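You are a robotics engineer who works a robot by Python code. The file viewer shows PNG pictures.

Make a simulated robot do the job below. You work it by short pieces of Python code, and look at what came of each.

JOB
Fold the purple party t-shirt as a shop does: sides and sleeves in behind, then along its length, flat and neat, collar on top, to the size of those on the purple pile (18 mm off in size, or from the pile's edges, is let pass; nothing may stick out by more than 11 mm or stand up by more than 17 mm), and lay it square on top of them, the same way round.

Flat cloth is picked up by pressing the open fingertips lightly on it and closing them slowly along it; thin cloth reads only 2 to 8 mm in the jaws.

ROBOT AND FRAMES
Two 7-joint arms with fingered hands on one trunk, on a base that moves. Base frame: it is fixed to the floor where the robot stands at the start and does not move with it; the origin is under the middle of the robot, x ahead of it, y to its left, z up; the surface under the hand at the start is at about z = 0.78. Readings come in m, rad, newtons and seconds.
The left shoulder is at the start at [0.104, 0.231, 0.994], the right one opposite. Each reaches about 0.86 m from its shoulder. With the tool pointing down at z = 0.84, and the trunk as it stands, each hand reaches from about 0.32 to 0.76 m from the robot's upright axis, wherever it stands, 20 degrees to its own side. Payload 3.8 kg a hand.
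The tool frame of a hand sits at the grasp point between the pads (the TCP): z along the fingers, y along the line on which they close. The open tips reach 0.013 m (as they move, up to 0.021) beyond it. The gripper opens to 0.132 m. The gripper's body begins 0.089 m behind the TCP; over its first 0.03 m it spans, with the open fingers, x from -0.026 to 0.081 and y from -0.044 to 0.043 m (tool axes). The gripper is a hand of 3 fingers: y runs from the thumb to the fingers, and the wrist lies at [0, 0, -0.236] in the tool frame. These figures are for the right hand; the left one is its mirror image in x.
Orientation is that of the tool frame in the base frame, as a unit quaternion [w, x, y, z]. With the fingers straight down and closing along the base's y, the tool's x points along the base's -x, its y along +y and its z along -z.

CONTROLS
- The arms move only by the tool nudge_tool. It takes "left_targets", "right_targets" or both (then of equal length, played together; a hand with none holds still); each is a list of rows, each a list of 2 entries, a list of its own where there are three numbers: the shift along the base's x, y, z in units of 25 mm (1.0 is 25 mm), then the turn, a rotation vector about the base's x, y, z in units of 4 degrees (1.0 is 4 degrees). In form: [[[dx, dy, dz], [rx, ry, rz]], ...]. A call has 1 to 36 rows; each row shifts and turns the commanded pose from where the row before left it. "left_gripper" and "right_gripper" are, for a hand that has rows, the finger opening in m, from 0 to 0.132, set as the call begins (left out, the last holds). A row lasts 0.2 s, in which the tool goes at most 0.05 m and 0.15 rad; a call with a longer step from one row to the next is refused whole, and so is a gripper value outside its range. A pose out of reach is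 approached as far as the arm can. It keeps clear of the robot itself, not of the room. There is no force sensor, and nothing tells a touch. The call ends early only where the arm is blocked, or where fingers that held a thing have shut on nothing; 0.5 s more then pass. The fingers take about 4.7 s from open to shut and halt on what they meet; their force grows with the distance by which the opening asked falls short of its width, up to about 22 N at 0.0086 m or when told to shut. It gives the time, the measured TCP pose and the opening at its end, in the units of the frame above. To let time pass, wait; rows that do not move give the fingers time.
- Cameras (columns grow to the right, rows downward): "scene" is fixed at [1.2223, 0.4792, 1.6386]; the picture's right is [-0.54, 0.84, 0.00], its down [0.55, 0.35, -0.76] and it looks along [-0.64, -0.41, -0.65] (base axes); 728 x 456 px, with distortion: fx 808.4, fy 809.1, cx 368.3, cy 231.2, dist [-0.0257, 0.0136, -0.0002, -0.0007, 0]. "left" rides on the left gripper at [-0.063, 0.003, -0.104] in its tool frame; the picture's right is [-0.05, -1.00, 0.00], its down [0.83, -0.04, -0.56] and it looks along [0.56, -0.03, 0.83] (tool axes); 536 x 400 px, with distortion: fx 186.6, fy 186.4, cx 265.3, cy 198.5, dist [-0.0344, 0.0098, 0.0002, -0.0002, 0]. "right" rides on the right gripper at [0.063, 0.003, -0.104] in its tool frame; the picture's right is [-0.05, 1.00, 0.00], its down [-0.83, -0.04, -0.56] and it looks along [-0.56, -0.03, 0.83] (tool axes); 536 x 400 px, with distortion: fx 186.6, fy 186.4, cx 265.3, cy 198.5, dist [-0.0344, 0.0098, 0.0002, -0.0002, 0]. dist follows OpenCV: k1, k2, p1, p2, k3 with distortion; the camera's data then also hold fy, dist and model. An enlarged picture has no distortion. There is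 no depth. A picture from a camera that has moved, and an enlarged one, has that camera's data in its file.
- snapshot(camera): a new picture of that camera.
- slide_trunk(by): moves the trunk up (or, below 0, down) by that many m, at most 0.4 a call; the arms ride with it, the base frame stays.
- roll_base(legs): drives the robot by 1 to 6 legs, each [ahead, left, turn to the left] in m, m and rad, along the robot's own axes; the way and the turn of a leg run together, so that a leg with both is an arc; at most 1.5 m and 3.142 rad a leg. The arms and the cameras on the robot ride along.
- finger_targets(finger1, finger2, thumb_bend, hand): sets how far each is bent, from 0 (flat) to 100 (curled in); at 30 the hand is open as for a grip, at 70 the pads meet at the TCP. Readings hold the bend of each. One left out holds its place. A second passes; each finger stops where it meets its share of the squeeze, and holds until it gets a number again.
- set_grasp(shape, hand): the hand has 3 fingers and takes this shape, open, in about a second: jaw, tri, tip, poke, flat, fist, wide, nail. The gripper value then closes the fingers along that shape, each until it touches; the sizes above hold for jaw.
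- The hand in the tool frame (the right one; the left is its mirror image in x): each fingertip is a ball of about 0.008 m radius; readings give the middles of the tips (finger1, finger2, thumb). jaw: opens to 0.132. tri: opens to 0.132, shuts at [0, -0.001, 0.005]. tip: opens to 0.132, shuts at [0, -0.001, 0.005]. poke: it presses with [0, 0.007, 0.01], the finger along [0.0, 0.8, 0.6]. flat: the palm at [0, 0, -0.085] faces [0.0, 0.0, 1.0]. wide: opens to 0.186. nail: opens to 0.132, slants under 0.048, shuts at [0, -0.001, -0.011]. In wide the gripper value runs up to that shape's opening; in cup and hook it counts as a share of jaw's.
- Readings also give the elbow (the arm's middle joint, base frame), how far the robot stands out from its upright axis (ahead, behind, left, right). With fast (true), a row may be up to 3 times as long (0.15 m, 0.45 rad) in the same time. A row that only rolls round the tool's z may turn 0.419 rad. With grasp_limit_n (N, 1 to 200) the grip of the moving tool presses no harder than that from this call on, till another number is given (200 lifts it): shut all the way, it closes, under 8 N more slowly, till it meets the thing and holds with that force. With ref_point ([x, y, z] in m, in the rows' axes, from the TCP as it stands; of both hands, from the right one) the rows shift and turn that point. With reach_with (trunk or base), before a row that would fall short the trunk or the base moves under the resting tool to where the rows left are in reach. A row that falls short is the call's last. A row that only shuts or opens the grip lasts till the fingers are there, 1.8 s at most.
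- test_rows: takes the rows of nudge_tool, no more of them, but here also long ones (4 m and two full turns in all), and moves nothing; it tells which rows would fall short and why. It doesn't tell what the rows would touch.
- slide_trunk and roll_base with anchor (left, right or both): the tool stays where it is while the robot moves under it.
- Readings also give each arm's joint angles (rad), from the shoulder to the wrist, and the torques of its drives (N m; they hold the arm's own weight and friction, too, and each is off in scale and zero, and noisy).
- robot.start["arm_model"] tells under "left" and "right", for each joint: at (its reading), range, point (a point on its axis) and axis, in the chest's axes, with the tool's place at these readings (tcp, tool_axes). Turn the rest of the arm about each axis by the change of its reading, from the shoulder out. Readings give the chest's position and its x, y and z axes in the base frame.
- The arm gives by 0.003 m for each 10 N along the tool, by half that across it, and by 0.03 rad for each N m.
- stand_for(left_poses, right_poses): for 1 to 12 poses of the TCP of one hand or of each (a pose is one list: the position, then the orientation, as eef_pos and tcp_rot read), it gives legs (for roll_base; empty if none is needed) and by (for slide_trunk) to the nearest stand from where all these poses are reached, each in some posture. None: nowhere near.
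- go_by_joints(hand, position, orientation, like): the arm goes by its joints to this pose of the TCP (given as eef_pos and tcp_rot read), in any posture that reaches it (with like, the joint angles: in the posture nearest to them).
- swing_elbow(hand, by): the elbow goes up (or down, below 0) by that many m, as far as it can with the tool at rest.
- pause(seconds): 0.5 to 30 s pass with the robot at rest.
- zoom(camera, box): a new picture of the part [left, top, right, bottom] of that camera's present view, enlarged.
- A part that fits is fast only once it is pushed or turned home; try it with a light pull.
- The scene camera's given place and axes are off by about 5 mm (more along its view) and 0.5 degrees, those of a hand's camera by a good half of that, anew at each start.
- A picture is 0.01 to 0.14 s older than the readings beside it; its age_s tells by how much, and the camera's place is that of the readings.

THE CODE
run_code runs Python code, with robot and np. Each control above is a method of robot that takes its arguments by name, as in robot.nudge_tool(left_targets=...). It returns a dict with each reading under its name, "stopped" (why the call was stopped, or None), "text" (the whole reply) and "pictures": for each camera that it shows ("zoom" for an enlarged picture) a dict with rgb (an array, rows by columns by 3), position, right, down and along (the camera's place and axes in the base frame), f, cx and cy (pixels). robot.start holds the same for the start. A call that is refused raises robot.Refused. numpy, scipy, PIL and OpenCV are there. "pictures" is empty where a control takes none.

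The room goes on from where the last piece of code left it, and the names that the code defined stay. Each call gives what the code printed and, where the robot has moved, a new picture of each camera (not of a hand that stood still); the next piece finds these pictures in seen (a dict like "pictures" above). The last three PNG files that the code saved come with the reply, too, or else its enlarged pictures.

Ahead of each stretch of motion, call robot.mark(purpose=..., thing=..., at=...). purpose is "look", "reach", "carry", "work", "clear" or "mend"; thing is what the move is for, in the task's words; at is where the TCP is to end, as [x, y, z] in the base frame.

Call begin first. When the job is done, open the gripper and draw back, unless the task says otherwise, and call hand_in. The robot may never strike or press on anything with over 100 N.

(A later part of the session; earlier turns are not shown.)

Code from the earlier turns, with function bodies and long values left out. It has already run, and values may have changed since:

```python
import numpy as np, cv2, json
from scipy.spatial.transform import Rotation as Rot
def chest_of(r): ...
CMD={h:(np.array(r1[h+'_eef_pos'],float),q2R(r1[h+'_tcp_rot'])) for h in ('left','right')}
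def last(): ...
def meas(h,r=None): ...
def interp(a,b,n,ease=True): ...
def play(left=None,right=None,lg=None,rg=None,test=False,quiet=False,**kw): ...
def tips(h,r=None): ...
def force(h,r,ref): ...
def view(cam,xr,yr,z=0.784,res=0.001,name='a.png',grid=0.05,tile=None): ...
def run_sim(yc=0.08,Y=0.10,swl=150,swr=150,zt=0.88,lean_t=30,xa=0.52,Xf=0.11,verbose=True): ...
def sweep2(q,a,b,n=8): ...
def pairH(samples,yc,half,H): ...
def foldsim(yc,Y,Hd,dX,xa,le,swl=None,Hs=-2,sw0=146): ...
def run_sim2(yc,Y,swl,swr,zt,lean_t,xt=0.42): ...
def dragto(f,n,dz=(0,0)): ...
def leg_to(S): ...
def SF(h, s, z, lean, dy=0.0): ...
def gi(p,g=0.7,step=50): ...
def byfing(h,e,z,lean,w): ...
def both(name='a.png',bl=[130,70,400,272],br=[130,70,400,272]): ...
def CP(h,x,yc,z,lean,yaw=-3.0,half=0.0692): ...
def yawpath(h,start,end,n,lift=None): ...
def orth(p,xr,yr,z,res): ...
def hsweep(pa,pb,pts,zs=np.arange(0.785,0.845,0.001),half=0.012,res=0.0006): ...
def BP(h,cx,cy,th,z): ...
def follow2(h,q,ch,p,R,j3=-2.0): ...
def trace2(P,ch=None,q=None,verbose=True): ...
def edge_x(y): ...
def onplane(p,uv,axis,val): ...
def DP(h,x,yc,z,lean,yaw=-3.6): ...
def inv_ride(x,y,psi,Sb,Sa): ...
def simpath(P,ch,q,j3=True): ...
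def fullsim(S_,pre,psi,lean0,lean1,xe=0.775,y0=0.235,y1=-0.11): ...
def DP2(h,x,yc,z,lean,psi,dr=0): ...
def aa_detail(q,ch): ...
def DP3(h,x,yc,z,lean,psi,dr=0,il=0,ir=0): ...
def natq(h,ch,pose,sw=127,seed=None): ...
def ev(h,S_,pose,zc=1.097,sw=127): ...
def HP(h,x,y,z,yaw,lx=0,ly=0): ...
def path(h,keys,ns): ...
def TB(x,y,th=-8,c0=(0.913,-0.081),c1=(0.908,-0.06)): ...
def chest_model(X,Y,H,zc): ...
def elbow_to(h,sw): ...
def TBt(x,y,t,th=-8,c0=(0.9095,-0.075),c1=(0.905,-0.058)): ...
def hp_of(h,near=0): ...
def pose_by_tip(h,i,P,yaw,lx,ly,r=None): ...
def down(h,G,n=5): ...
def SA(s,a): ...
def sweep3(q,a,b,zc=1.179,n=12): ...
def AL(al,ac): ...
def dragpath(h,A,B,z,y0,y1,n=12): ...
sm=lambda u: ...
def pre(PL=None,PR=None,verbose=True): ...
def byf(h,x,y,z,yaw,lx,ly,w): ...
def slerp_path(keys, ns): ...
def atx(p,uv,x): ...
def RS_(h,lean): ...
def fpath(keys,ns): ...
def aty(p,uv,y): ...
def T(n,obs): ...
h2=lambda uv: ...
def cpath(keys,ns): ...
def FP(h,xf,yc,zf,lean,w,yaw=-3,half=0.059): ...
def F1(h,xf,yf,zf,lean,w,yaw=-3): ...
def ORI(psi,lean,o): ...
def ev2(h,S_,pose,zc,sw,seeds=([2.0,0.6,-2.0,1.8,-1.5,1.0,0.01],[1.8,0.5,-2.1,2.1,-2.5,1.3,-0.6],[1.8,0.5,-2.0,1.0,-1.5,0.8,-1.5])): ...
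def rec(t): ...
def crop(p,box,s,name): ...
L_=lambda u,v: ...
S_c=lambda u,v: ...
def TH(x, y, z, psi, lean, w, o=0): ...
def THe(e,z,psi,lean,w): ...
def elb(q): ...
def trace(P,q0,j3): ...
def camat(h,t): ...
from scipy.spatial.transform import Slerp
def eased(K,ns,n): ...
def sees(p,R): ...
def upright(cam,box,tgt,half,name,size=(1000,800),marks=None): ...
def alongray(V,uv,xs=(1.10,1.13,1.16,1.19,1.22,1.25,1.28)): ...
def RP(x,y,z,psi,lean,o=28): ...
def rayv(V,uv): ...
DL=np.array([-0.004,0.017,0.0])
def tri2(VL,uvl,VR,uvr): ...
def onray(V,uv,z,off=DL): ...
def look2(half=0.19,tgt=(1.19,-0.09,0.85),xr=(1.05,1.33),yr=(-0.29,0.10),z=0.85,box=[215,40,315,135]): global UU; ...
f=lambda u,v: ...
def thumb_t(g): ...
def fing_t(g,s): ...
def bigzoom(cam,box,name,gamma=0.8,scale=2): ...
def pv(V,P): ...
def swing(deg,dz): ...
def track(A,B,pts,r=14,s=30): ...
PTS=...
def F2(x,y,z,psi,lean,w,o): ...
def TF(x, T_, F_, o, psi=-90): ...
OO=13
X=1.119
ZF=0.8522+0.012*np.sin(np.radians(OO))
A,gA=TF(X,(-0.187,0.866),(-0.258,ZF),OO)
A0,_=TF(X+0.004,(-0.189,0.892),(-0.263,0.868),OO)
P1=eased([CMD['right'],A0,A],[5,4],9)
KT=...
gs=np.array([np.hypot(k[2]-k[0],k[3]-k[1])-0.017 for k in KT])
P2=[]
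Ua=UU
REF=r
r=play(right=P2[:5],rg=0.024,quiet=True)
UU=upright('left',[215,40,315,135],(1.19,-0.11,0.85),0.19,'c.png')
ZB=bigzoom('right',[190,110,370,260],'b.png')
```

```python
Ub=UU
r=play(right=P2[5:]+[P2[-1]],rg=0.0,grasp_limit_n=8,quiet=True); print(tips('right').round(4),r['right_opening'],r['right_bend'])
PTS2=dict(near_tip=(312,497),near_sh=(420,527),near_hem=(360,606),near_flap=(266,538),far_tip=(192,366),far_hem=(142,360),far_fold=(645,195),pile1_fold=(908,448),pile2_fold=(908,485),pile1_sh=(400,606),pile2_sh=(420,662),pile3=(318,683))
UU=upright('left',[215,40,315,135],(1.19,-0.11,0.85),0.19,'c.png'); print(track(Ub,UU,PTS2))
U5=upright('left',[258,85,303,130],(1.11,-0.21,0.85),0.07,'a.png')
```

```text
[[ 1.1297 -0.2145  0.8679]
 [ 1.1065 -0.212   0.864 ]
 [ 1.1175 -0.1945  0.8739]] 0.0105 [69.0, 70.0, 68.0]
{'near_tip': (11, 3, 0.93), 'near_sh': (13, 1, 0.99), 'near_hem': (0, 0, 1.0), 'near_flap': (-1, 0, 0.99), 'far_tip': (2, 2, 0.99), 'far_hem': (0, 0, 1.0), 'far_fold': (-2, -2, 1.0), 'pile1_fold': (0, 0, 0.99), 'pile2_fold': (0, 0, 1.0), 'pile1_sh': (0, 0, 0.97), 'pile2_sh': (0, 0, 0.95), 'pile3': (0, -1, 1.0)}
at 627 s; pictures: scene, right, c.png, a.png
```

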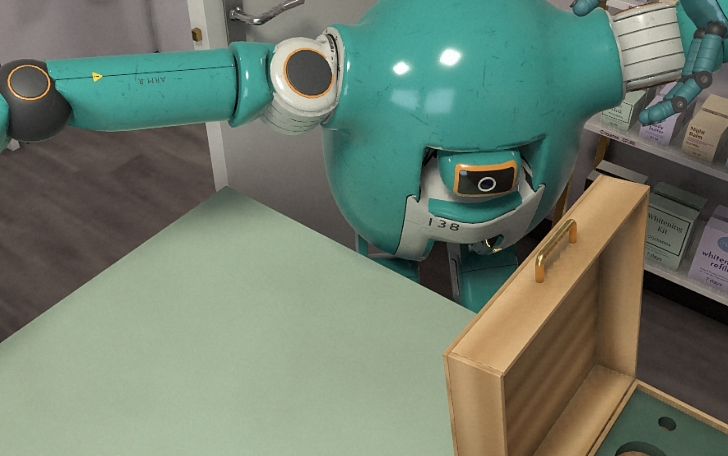

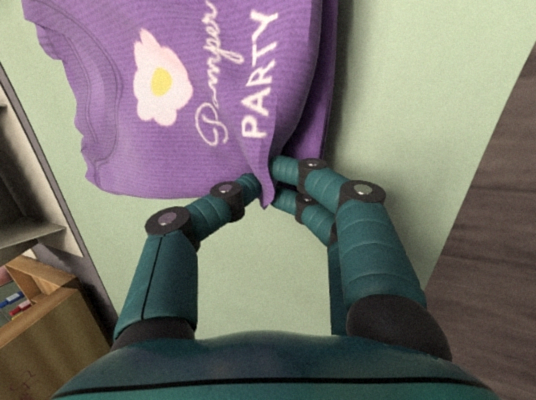

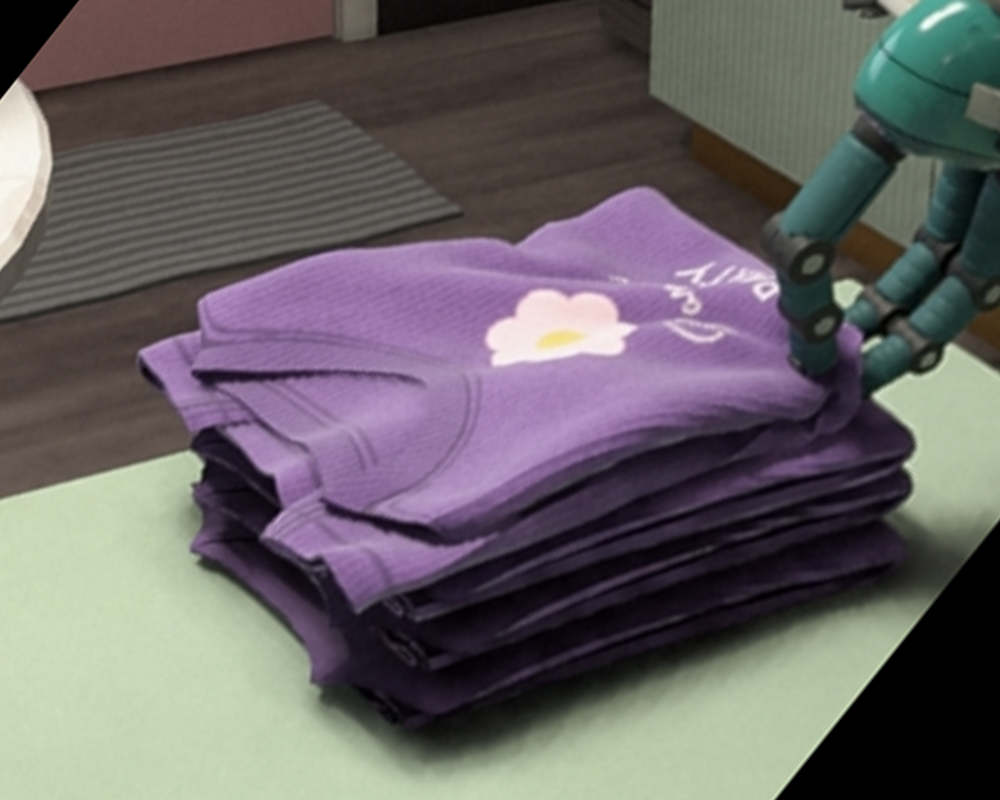

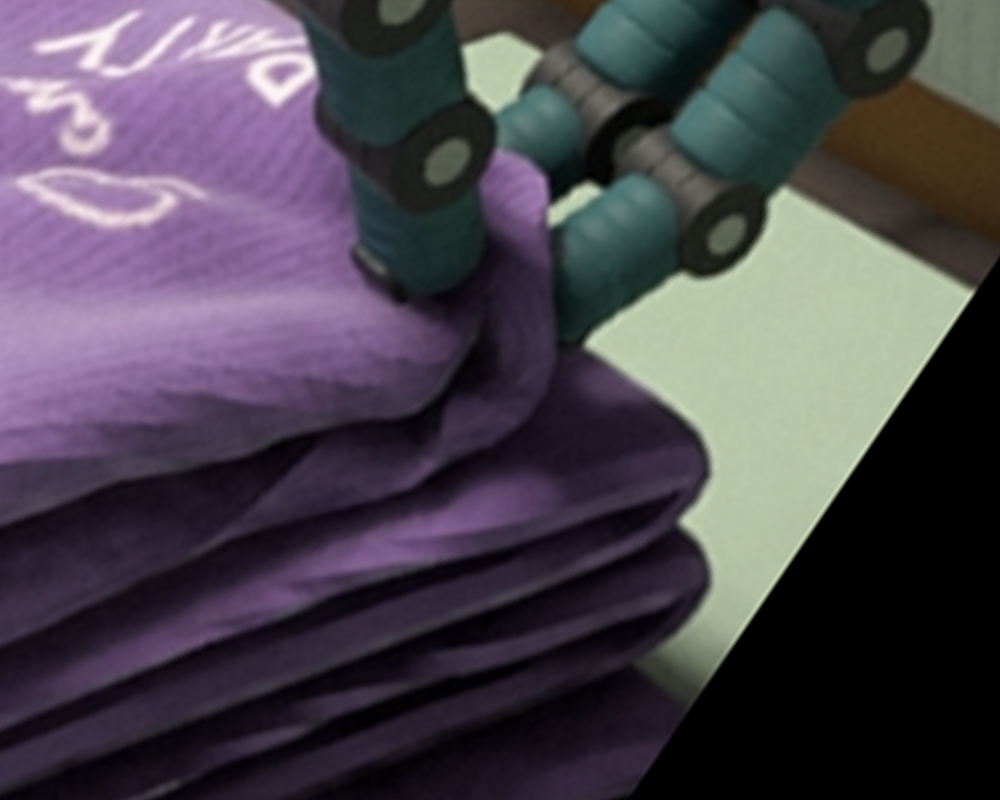

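```python
ch=chest_of(last())
p0,R0=CMD['right']
E=(p0+[0,-0.016,0.0],ORI(-90,5,13))
P1=interp(CMD['right'],E,8)
o=pre(None,P1)
if o['ok']:
    robot.mark(purpose='work',thing='purple party t-shirt, square its near side on the pile',at=(E[0]+[0,-0.008,0]).round(3).tolist())
    r=play(right=P1,quiet=True); print(tips('right').round(4),r['right_opening'])
    UU=upright('left',[215,40,315,135],(1.19,-0.11,0.85),0.19,'c.png'); print(track(Ub,UU,PTS2,s=45))
    U5=upright('left',[258,85,303,130],(1.11,-0.21,0.85),0.07,'a.png')
```

```text
step [0.002 0.064] every row is in reach 
  {'L': (0.128, 'lid18@0'), 'R': (0.092, 'pile16@0'), 'body': 0.129, 'aa': 0.319, 'em': {'left': 0, 'right': 0}, 'j7': 1.56} [84, 116] 
  [ 2.64  1.82 -1.32  2.33 -0.69  0.74 -0.78] [ 1.5   1.77 -1.44  1.01 -1.32  1.17 -1.24]
[[ 1.1294 -0.2303  0.873 ]
 [ 1.1065 -0.2304  0.8682]
 [ 1.1178 -0.2114  0.8702]] 0.008
{'near_tip': (17, -32, 0.86), 'near_sh': (-27, 26, 0.86), 'near_hem': (40, -8, 0.9), 'near_flap': (35, -5, 0.91), 'far_tip': (45, 23, 0.89), 'far_hem': (8, 1, 0.97), 'far_fold': (-1, -7, 0.99), 'pile1_fold': (0, 0, 0.99), 'pile2_fold': (2, -41, 0.99), 'pile1_sh': (16, 3, 0.7), 'pile2_sh': (0, 0, 0.94), 'pile3': (-2, 2, 0.93)}
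at 629 s; pictures: scene, right, c.png, a.png
```

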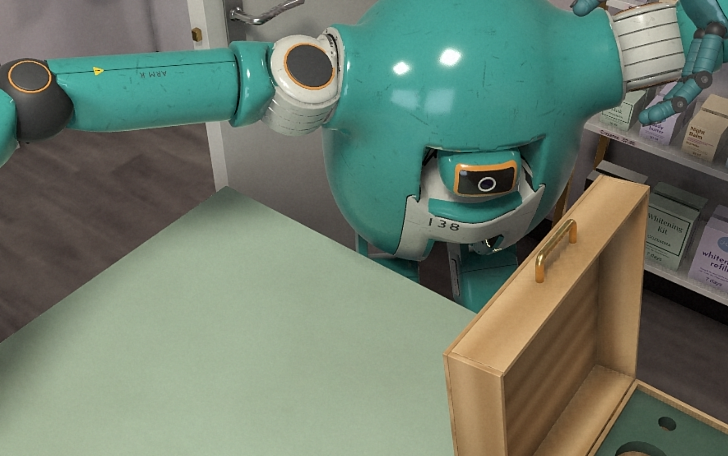

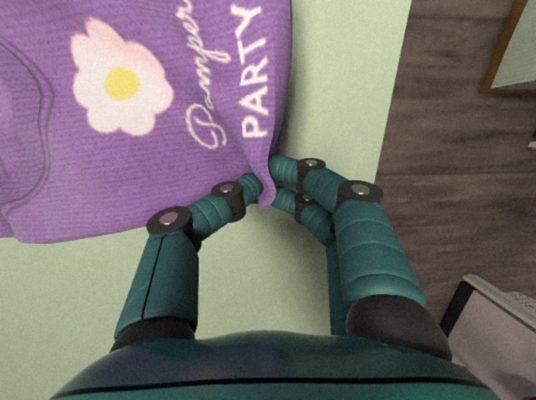

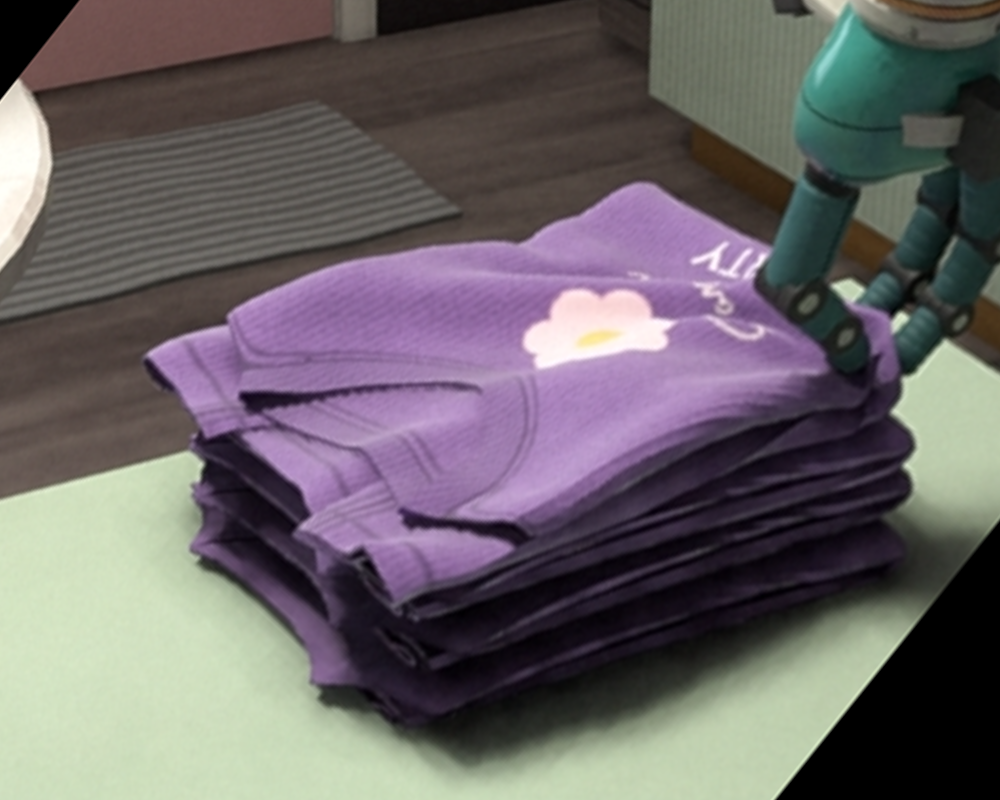

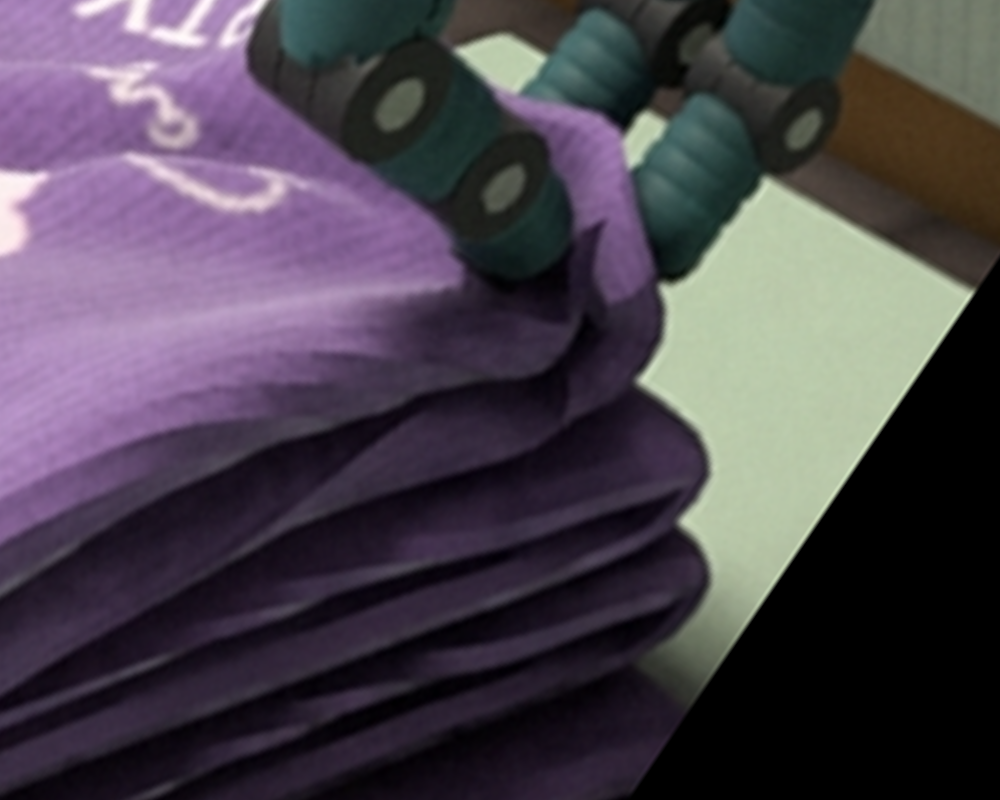

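```python
ch=chest_of(last())
R0=CMD['right'][1]; T0=CMD['right'][0]+R0.apply(thumb_t(0.008))
R1=ORI(-90,0,18); S=Slerp([0,1],Rot.concatenate([R0,R1]))
P1=[]; N=9
for i in range(1,N+1):
    g=min(0.055,0.008+0.028*0.2*i); u=i/N
    R=S([u])[0]; Tt=T0+np.array([0.0,0.004*u,0.022*u**1.6]); P1.append((Tt-R.apply(thumb_t(g)),R))
TOP=RP(1.135,-0.105,0.965,-90,0,28)
K=[P1[-1],(P1[-1][0]+[0.003,0.012,0.035],ORI(-90,0,21)),TOP]
P2=eased(K,[3,8],12)
o=pre(None,P1+P2)
if o['ok']:
    robot.mark(purpose='clear',thing='purple party t-shirt',at=P1[-1][0].round(3).tolist())
    r=play(right=P1,rg=0.055,quiet=True)
    robot.mark(purpose='reach',thing='purple party t-shirt, collar end',at=TOP[0].tolist())
    r=play(right=P2,rg=0.125,quiet=True)
    look2(tgt=(1.19,-0.11,0.85),z=0.855)
    ZA=bigzoom('right',[140,25,410,240],'b.png')
```

```text
step [0.024 0.022] every row is in reach 
  {'L': (0.127, 'lid18@0'), 'R': (0.096, 'pile16@0'), 'body': 0.129, 'aa': 0.319, 'em': {'left': 0, 'right': 0}, 'j7': 1.3} [84, 102] 
  [ 2.64  1.82 -1.32  2.33 -0.69  0.74 -0.78] [ 1.61  1.81 -1.23  1.33 -1.62  1.17 -0.85]
at 635 s; pictures: scene, right, a.png, c.png, b.png
```

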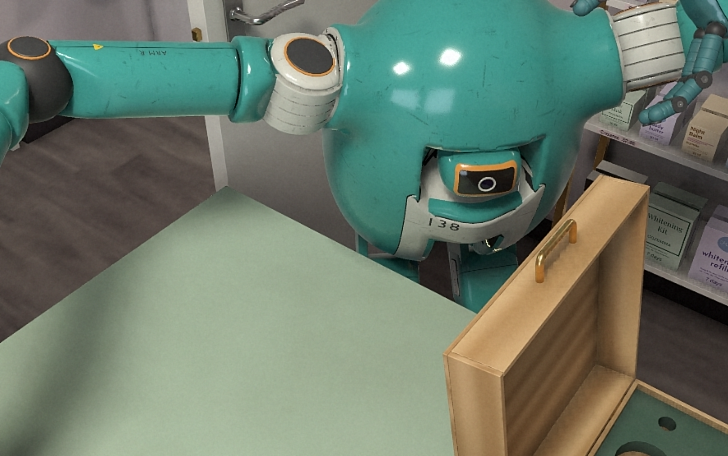

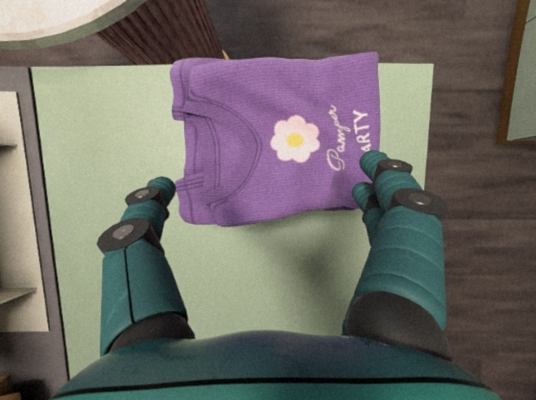

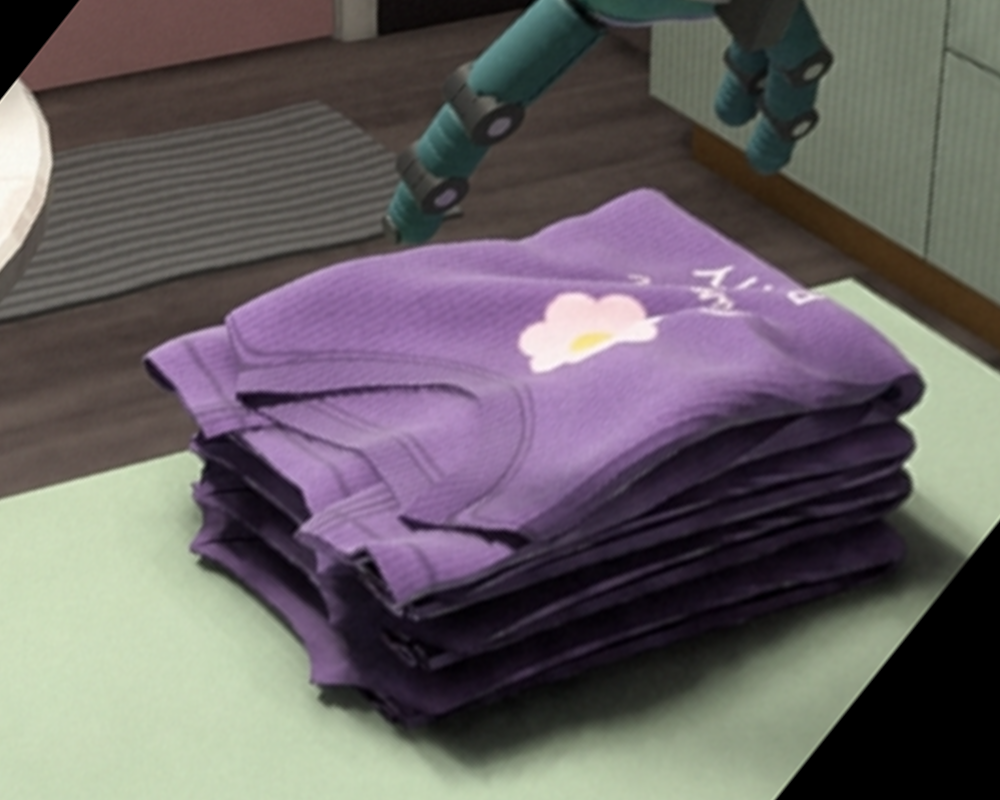

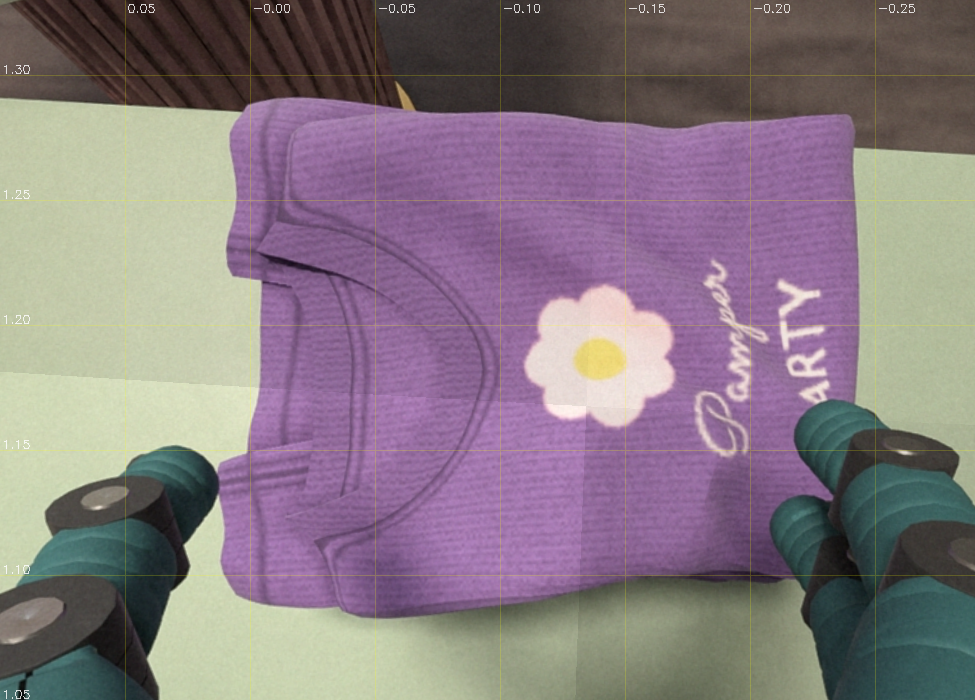

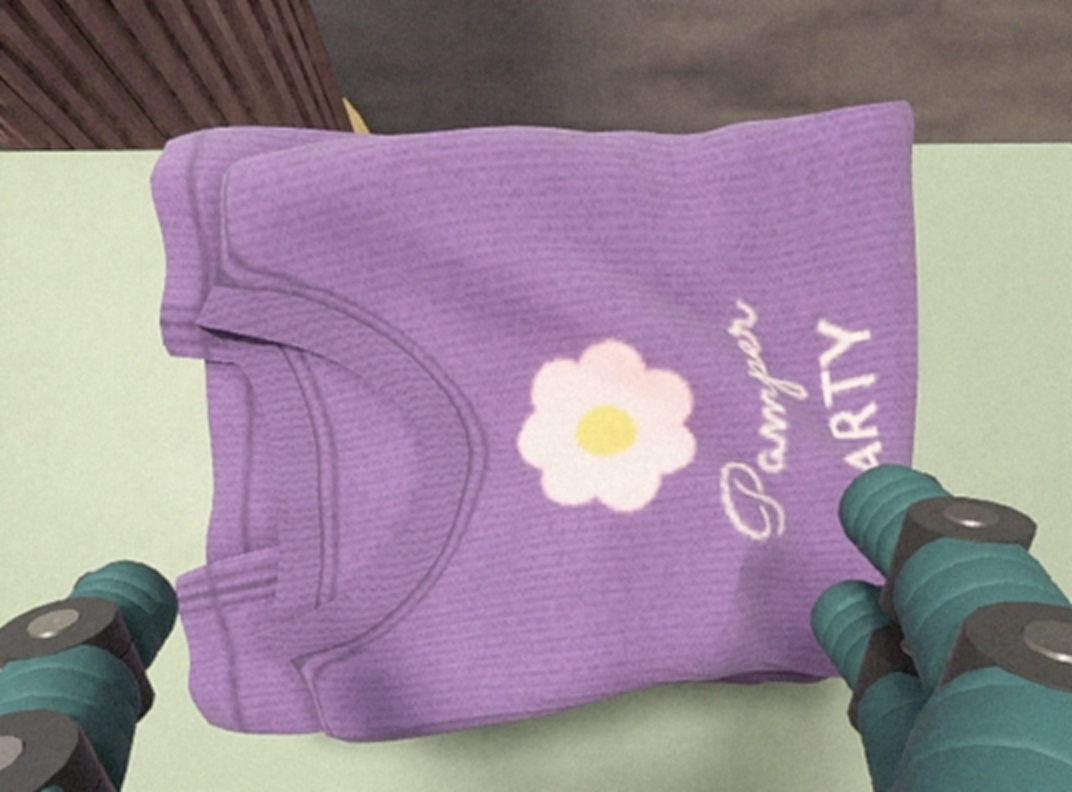

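```python
ch=chest_of(last())
W=0.075
def TT(x,y,z,lean=22,o=16,psi=-90): return TH(x,y,z,psi,lean,W,o)
K=[CMD['right'],TT(1.116,-0.058,0.905),TT(1.115,-0.062,0.8625)]
P1=eased(K,[6,5],12)
P2=interp(P1[-1],TT(1.121,-0.049,0.8615),5)
o=pre(None,P1+P2); print((P1[-1][0]+P1[-1][1].apply(fing_t(W,-1))).round(3))
PTS3=dict(near_tip=(402,518),near_sh=(524,530),near_hem=(402,600),near_flap=(302,533),far_tip=(240,395),far_sh=(230,320),far_hem=(148,360),far_fold=(645,195),near_fold=(918,385),pile1_fold=(908,440),pile2_sh=(420,662),pile3=(318,683))
if o['ok']:
    robot.mark(purpose='work',thing='purple party t-shirt, stroke the collar half forward over the hem',at=TT(1.127,-0.035,0.8615)[0].round(3).tolist())
    Uc=UU
    r=play(right=P1[:8],rg=W,quiet=True); REF=r
    r=play(right=P1[8:],quiet=True); print(force('right',r,REF).round(1),tips('right').round(4))
    r=play(right=P2,quiet=True); print(force('right',r,REF).round(1),tips('right').round(4))
    UU=upright('left',[215,40,315,135],(1.19,-0.11,0.85),0.19,'c.png'); print(track(Uc,UU,PTS3,s=45))
    view('right',(1.05,1.33),(-0.29,0.10),z=0.855,res=0.0004,name='a.png')
```

```text
step [0.011 0.104] every row is in reach 
  {'L': (0.127, 'lid18@0'), 'R': (0.097, 'pile16@14'), 'body': 0.129, 'aa': 0.318, 'em': {'left': 0, 'right': 0}, 'j7': 0.87} [84, 106] 
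  [ 2.64  1.82 -1.32  2.33 -0.69  0.74 -0.78] [ 1.69  1.5  -1.43  1.12 -1.81  1.46 -0.84]
[ 1.104 -0.149  0.893]
[ 0.  -0.1  0.6] [[ 1.1255 -0.1468  0.8999]
 [ 1.1029 -0.1474  0.8919]
 [ 1.1139 -0.0615  0.863 ]]
[ 0.7 -0.4 -1.3] [[ 1.1311 -0.1342  0.8984]
 [ 1.1085 -0.1348  0.8904]
 [ 1.1197 -0.0493  0.8617]]
{'near_tip': (-14, 2, 0.91), 'near_sh': (-4, 3, 0.9), 'near_hem': (0, -1, 0.98), 'near_flap': (0, 0, 1.0), 'far_tip': (-6, 1, 0.97), 'far_sh': (-2, 0, 0.99), 'far_hem': (0, 0, 1.0), 'far_fold': (-45, 44, 0.75), 'near_fold': (0, 0, 1.0), 'pile1_fold': (0, 0, 1.0), 'pile2_sh': (0, 0, 0.98), 'pile3': (0, 0, 1.0)}
at 640 s; pictures: scene, right, c.png, a.png
```

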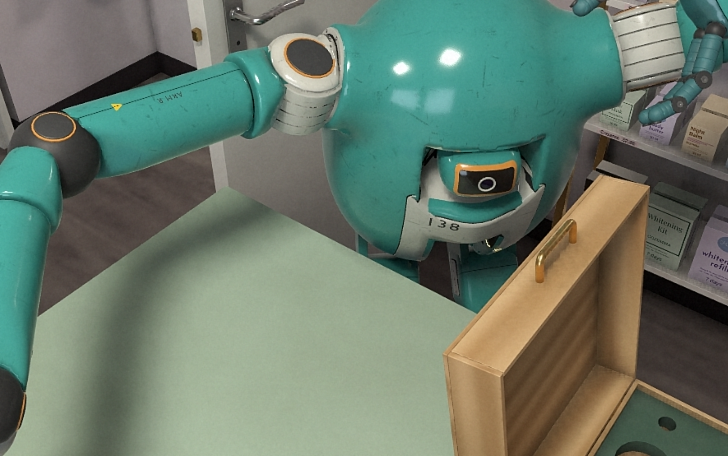

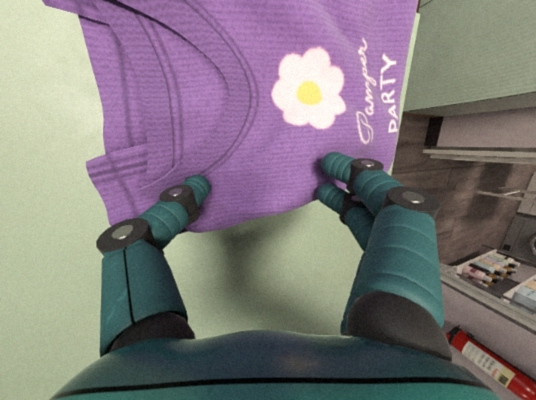

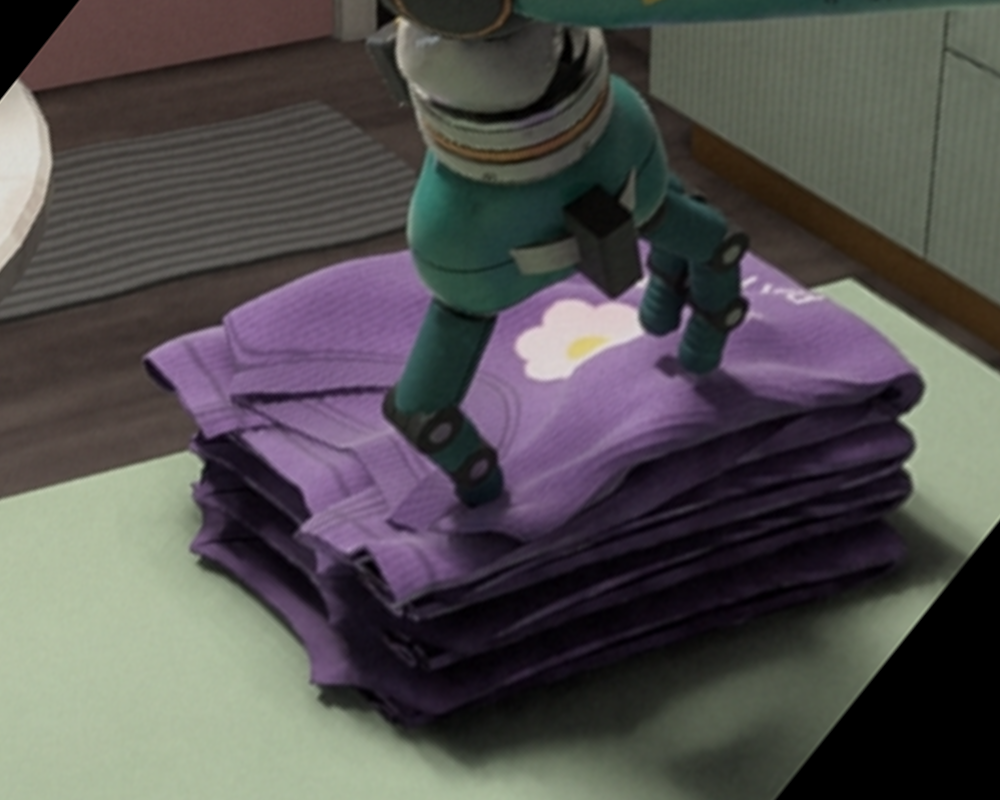

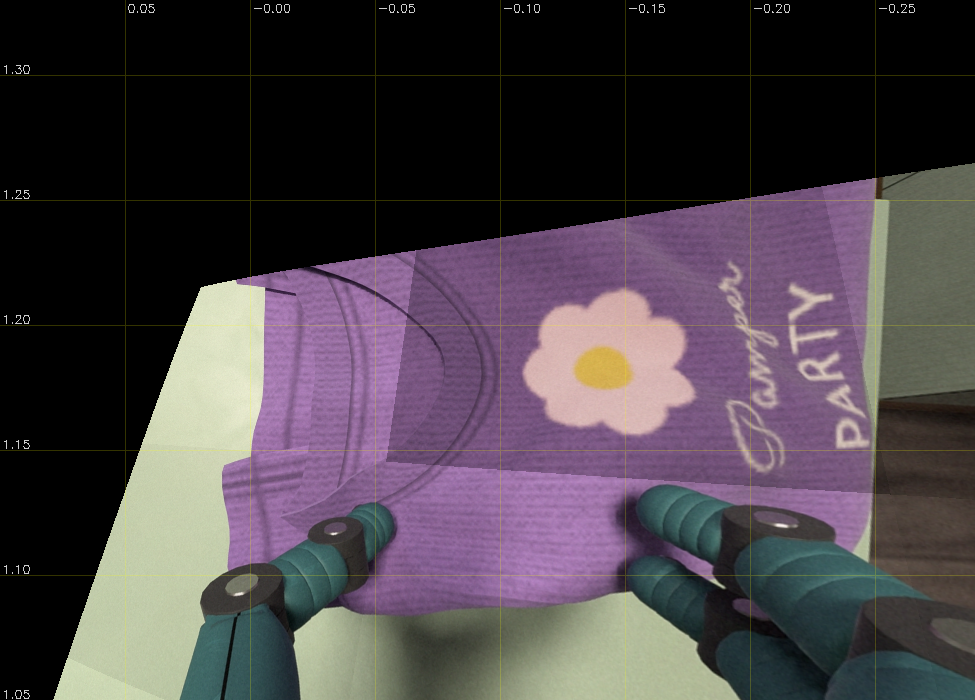

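```python
REF=last(); z=0.8615
for i in range(3):
    z-=0.002
    r=play(right=[TT(1.121,-0.049,z)],quiet=True)
    F=force('right',r,REF); print(i,(meas('right',r)[0]-CMD['right'][0]).round(4),F.round(1),np.array(r['right_fingertips'])[2].round(4),tips('right')[2].round(4))
    if F[2]>2.5: break
Ud=upright('left',[215,40,315,135],(1.19,-0.11,0.85),0.19,'c.png'); print(track(Uc,Ud,PTS3,s=30))
r=play(right=interp(CMD['right'],TT(1.125,-0.040,z),4),quiet=True); print(force('right',r,REF).round(1),tips('right')[2].round(4))
UU=upright('left',[215,40,315,135],(1.19,-0.11,0.85),0.19,'c.png'); print(track(Uc,UU,PTS3,s=45))
```

```text
0 [-0.0013 -0.      0.0005] [ 0.1 -0.6  0.8] [-0.0002 -0.0457  0.0039] [ 1.1196 -0.0497  0.8605]
1 [-0.0014  0.0002  0.0012] [-0.5  0.   2.8] [-0.0002 -0.0457  0.0039] [ 1.1195 -0.0494  0.8593]
{'near_tip': (-12, 3, 0.94), 'near_sh': (11, 1, 0.91), 'near_hem': (0, -5, 0.93), 'near_flap': (0, -1, 0.99), 'far_tip': (-6, 1, 0.97), 'far_sh': (-2, 0, 0.99), 'far_hem': (0, 0, 0.99), 'far_fold': (-8, 3, 0.36), 'near_fold': (0, 0, 1.0), 'pile1_fold': (0, 0, 1.0), 'pile2_sh': (0, 0, 0.97), 'pile3': (0, 0, 1.0)}
[ 0.  -1.5  1.2] [ 1.1236 -0.0409  0.8584]
{'near_tip': (-31, 4, 0.83), 'near_sh': (-24, 5, 0.91), 'near_hem': (-1, 1, 0.89), 'near_flap': (-4, -1, 0.97), 'far_tip': (-19, -6, 0.93), 'far_sh': (-8, 0, 0.95), 'far_hem': (0, 1, 0.99), 'far_fold': (41, -26, 0.76), 'near_fold': (-4, 1, 0.99), 'pile1_fold': (0, 0, 1.0), 'pile2_sh': (0, 0, 0.95), 'pile3': (-1, 0, 0.99)}
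at 642 s; pictures: scene, right, c.png
```

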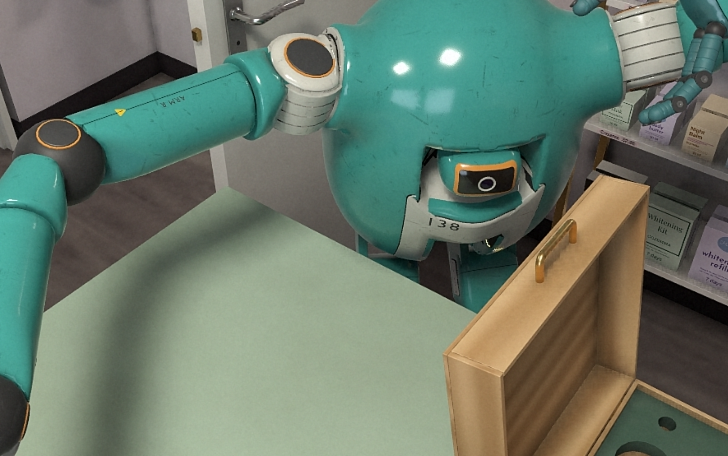

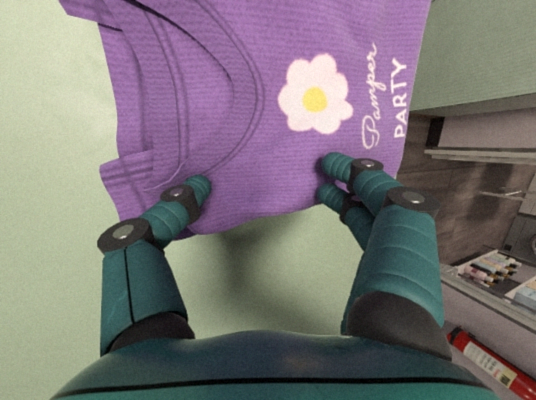

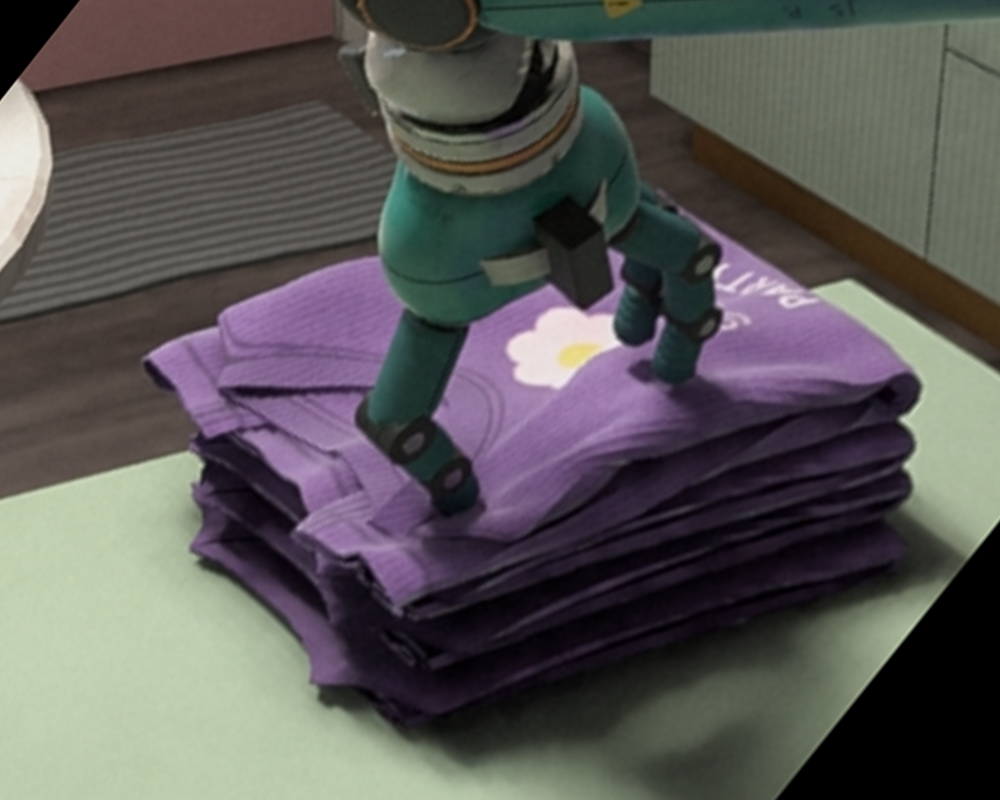

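```python
r=play(right=interp(CMD['right'],TT(1.131,-0.024,0.8565),7),quiet=True); print(force('right',r,REF).round(1),tips('right')[2].round(4))
Ue=UU
UU=upright('left',[215,40,315,135],(1.19,-0.11,0.85),0.19,'c.png'); print(track(Uc,UU,PTS3,s=45))
view('right',(1.05,1.33),(-0.29,0.10),z=0.855,res=0.0004,name='a.png')
```

```text
[-0.1 -2.2  1.3] [ 1.1298 -0.024   0.8583]
{'near_tip': (-41, -8, 0.76), 'near_sh': (-10, -27, 0.9), 'near_hem': (-4, -6, 0.78), 'near_flap': (-44, 0, 0.93), 'far_tip': (-45, -19, 0.88), 'far_sh': (-26, 7, 0.8), 'far_hem': (-4, 4, 0.98), 'far_fold': (4, -1, 0.99), 'near_fold': (-21, 16, 0.97), 'pile1_fold': (-3, 42, 0.99), 'pile2_sh': (0, 0, 0.96), 'pile3': (0, -2, 0.89)}
at 644 s; pictures: scene, right, c.png, a.png
```

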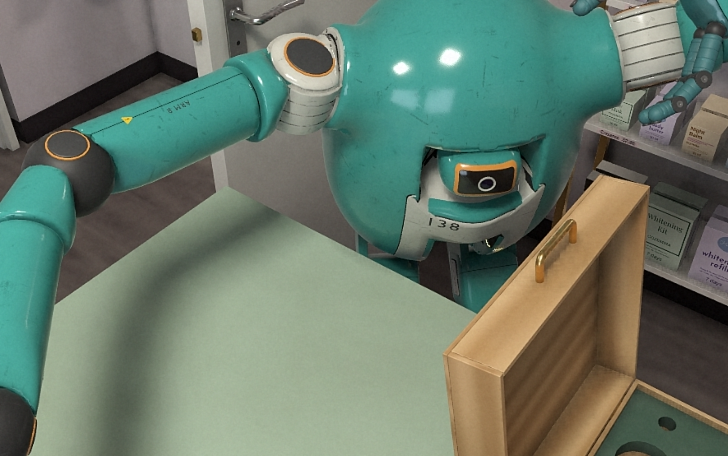

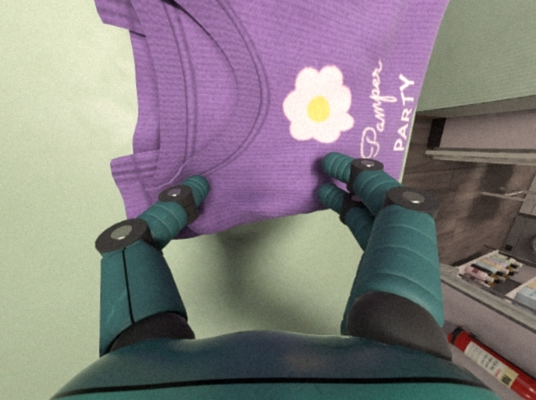

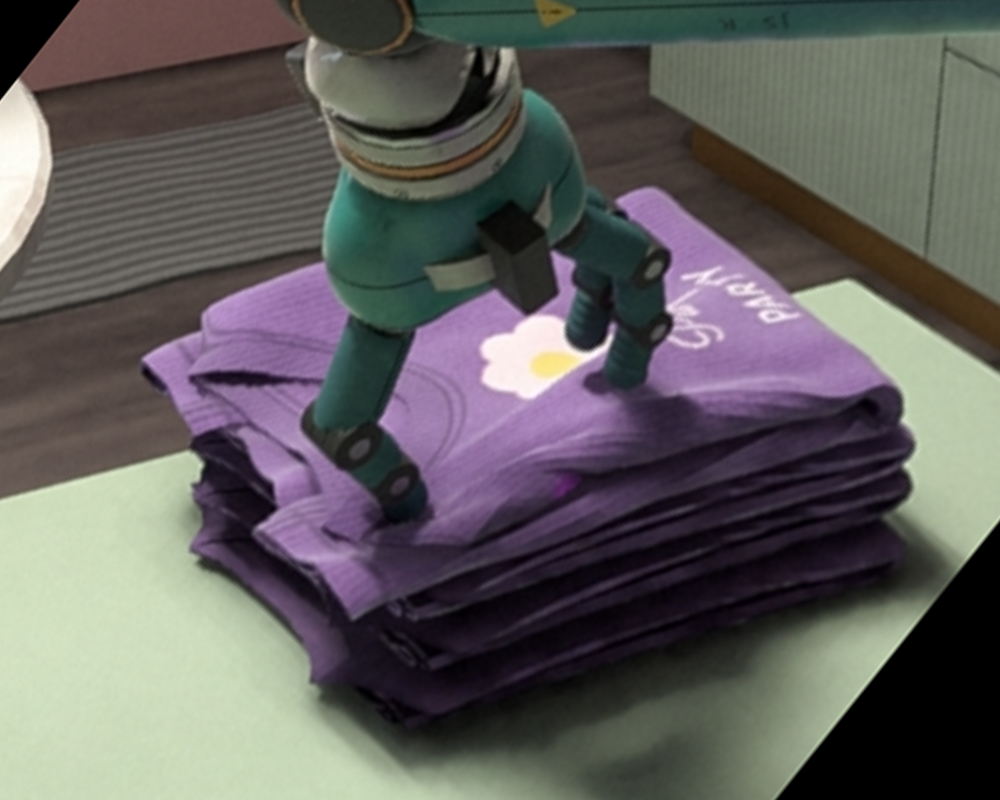

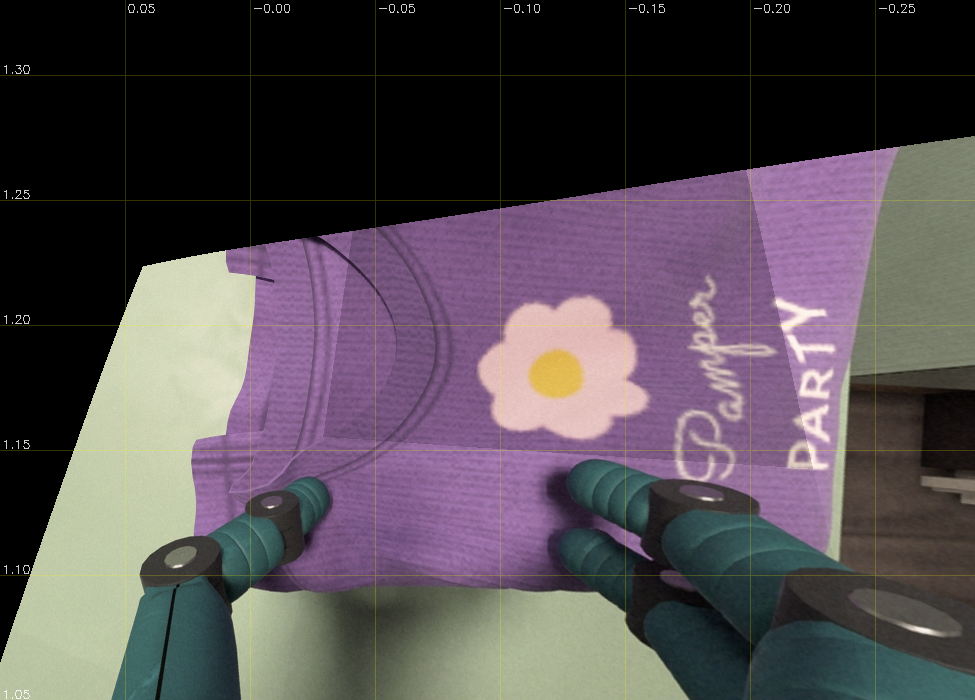

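```python
ch=chest_of(last())
W=0.125
def T2(x,y,z,lean=0.5,o=10,psi=-90): return TH(x,y,z,psi,lean,W,o)
p0,R0=CMD['right']
E=T2(1.132,-0.048,0.866)
K=[CMD['right'],(p0+[0,-0.002,0.022],R0),(E[0]+[0,0.002,0.026],interp(CMD['right'],E,10,False)[8][1]),E]
P1=eased(K,[3,6,4],13)
o=pre(None,P1+[T2(1.132,-0.048,0.857),T2(1.132,-0.062,0.857)])
if o['ok']:
    robot.mark(purpose='mend',thing='purple party t-shirt, slide its near side back onto the pile',at=T2(1.132,-0.062,0.857)[0].round(3).tolist())
    r=play(right=P1,rg=W,quiet=True); REF=r
    r=play(right=interp(CMD['right'],T2(1.132,-0.048,0.8575),3),quiet=True); print(force('right',r,REF).round(1),tips('right').round(4),(meas('right',r)[0]-CMD['right'][0]).round(4))
    Uf=upright('left',[215,40,315,135],(1.19,-0.11,0.85),0.19,'c.png')
```

```text
step [0.018 0.092] every row is in reach 
  {'L': (0.128, 'lid18@0'), 'R': (0.086, 'pile16@13'), 'body': 0.129, 'aa': 0.318, 'em': {'left': 0, 'right': 0}, 'j7': 1.18} [84, 107] 
  [ 2.64  1.82 -1.32  2.33 -0.69  0.74 -0.78] [ 1.49  1.58 -1.26  0.87 -1.38  1.29 -1.18]
[ 0.9 -0.4  3.5] [[ 1.1429 -0.1887  0.861 ]
 [ 1.1194 -0.1886  0.8564]
 [ 1.1314 -0.0468  0.8592]] [-0.001   0.0007  0.0015]
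at 648 s; pictures: scene, right, c.png
```

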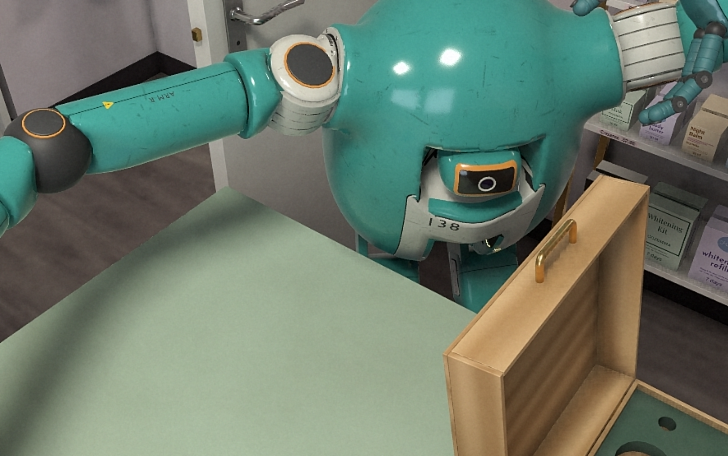

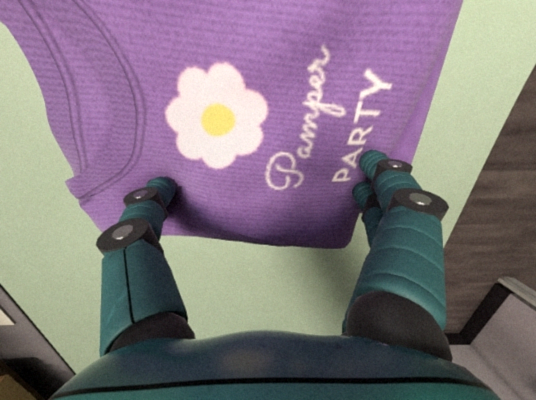

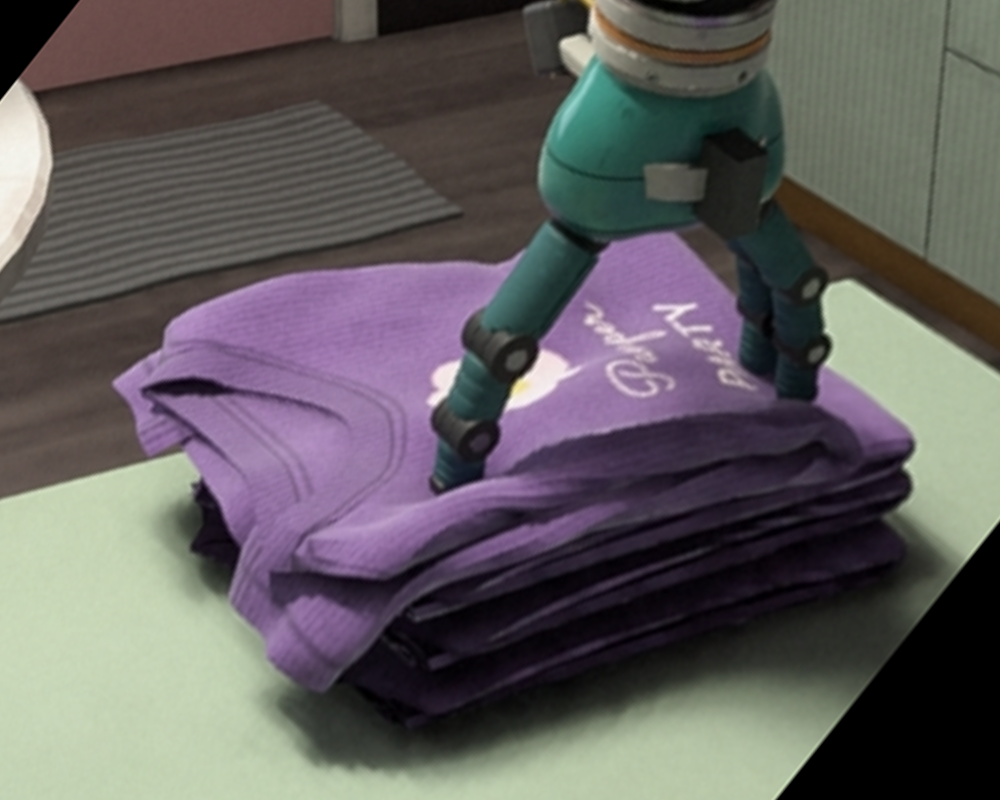

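```python
view('right',(1.05,1.33),(-0.29,0.10),z=0.857,res=0.0004,name='a.png')
ZB=bigzoom('right',[40,0,470,280],'b.png')
for n,uv,x in [('near hem corner',(325,690),1.09),('near fold',(858,455),1.10),('near shoulder',(385,578),1.092),('far hem',(115,385),1.275),('far tip',(143,388),1.24),('near tip',(272,574),1.13),('near flap',(232,600),1.14)]:
    d=rayv(Uf,uv); o=np.array(Uf['position'])+DL; print(n,[(o+d*(x_-o[0])/d[0]).round(3).tolist() for x_ in (x-0.01,x,x+0.01)])
```

```text
near hem corner [[1.08, 0.046, 0.83], [1.09, 0.04, 0.823], [1.1, 0.035, 0.815]]
near fold [[1.09, -0.189, 0.841], [1.1, -0.199, 0.834], [1.11, -0.208, 0.826]]
near shoulder [[1.082, 0.021, 0.864], [1.092, 0.015, 0.857], [1.102, 0.009, 0.849]]
far hem [[1.265, 0.029, 0.857], [1.275, 0.025, 0.851], [1.285, 0.02, 0.846]]
far tip [[1.23, 0.034, 0.873], [1.24, 0.029, 0.867], [1.25, 0.025, 0.861]]
near tip [[1.12, 0.042, 0.853], [1.13, 0.037, 0.846], [1.14, 0.032, 0.839]]
near flap [[1.13, 0.053, 0.841], [1.14, 0.048, 0.834], [1.15, 0.043, 0.827]]
at 652 s; pictures: a.png, b.png
```

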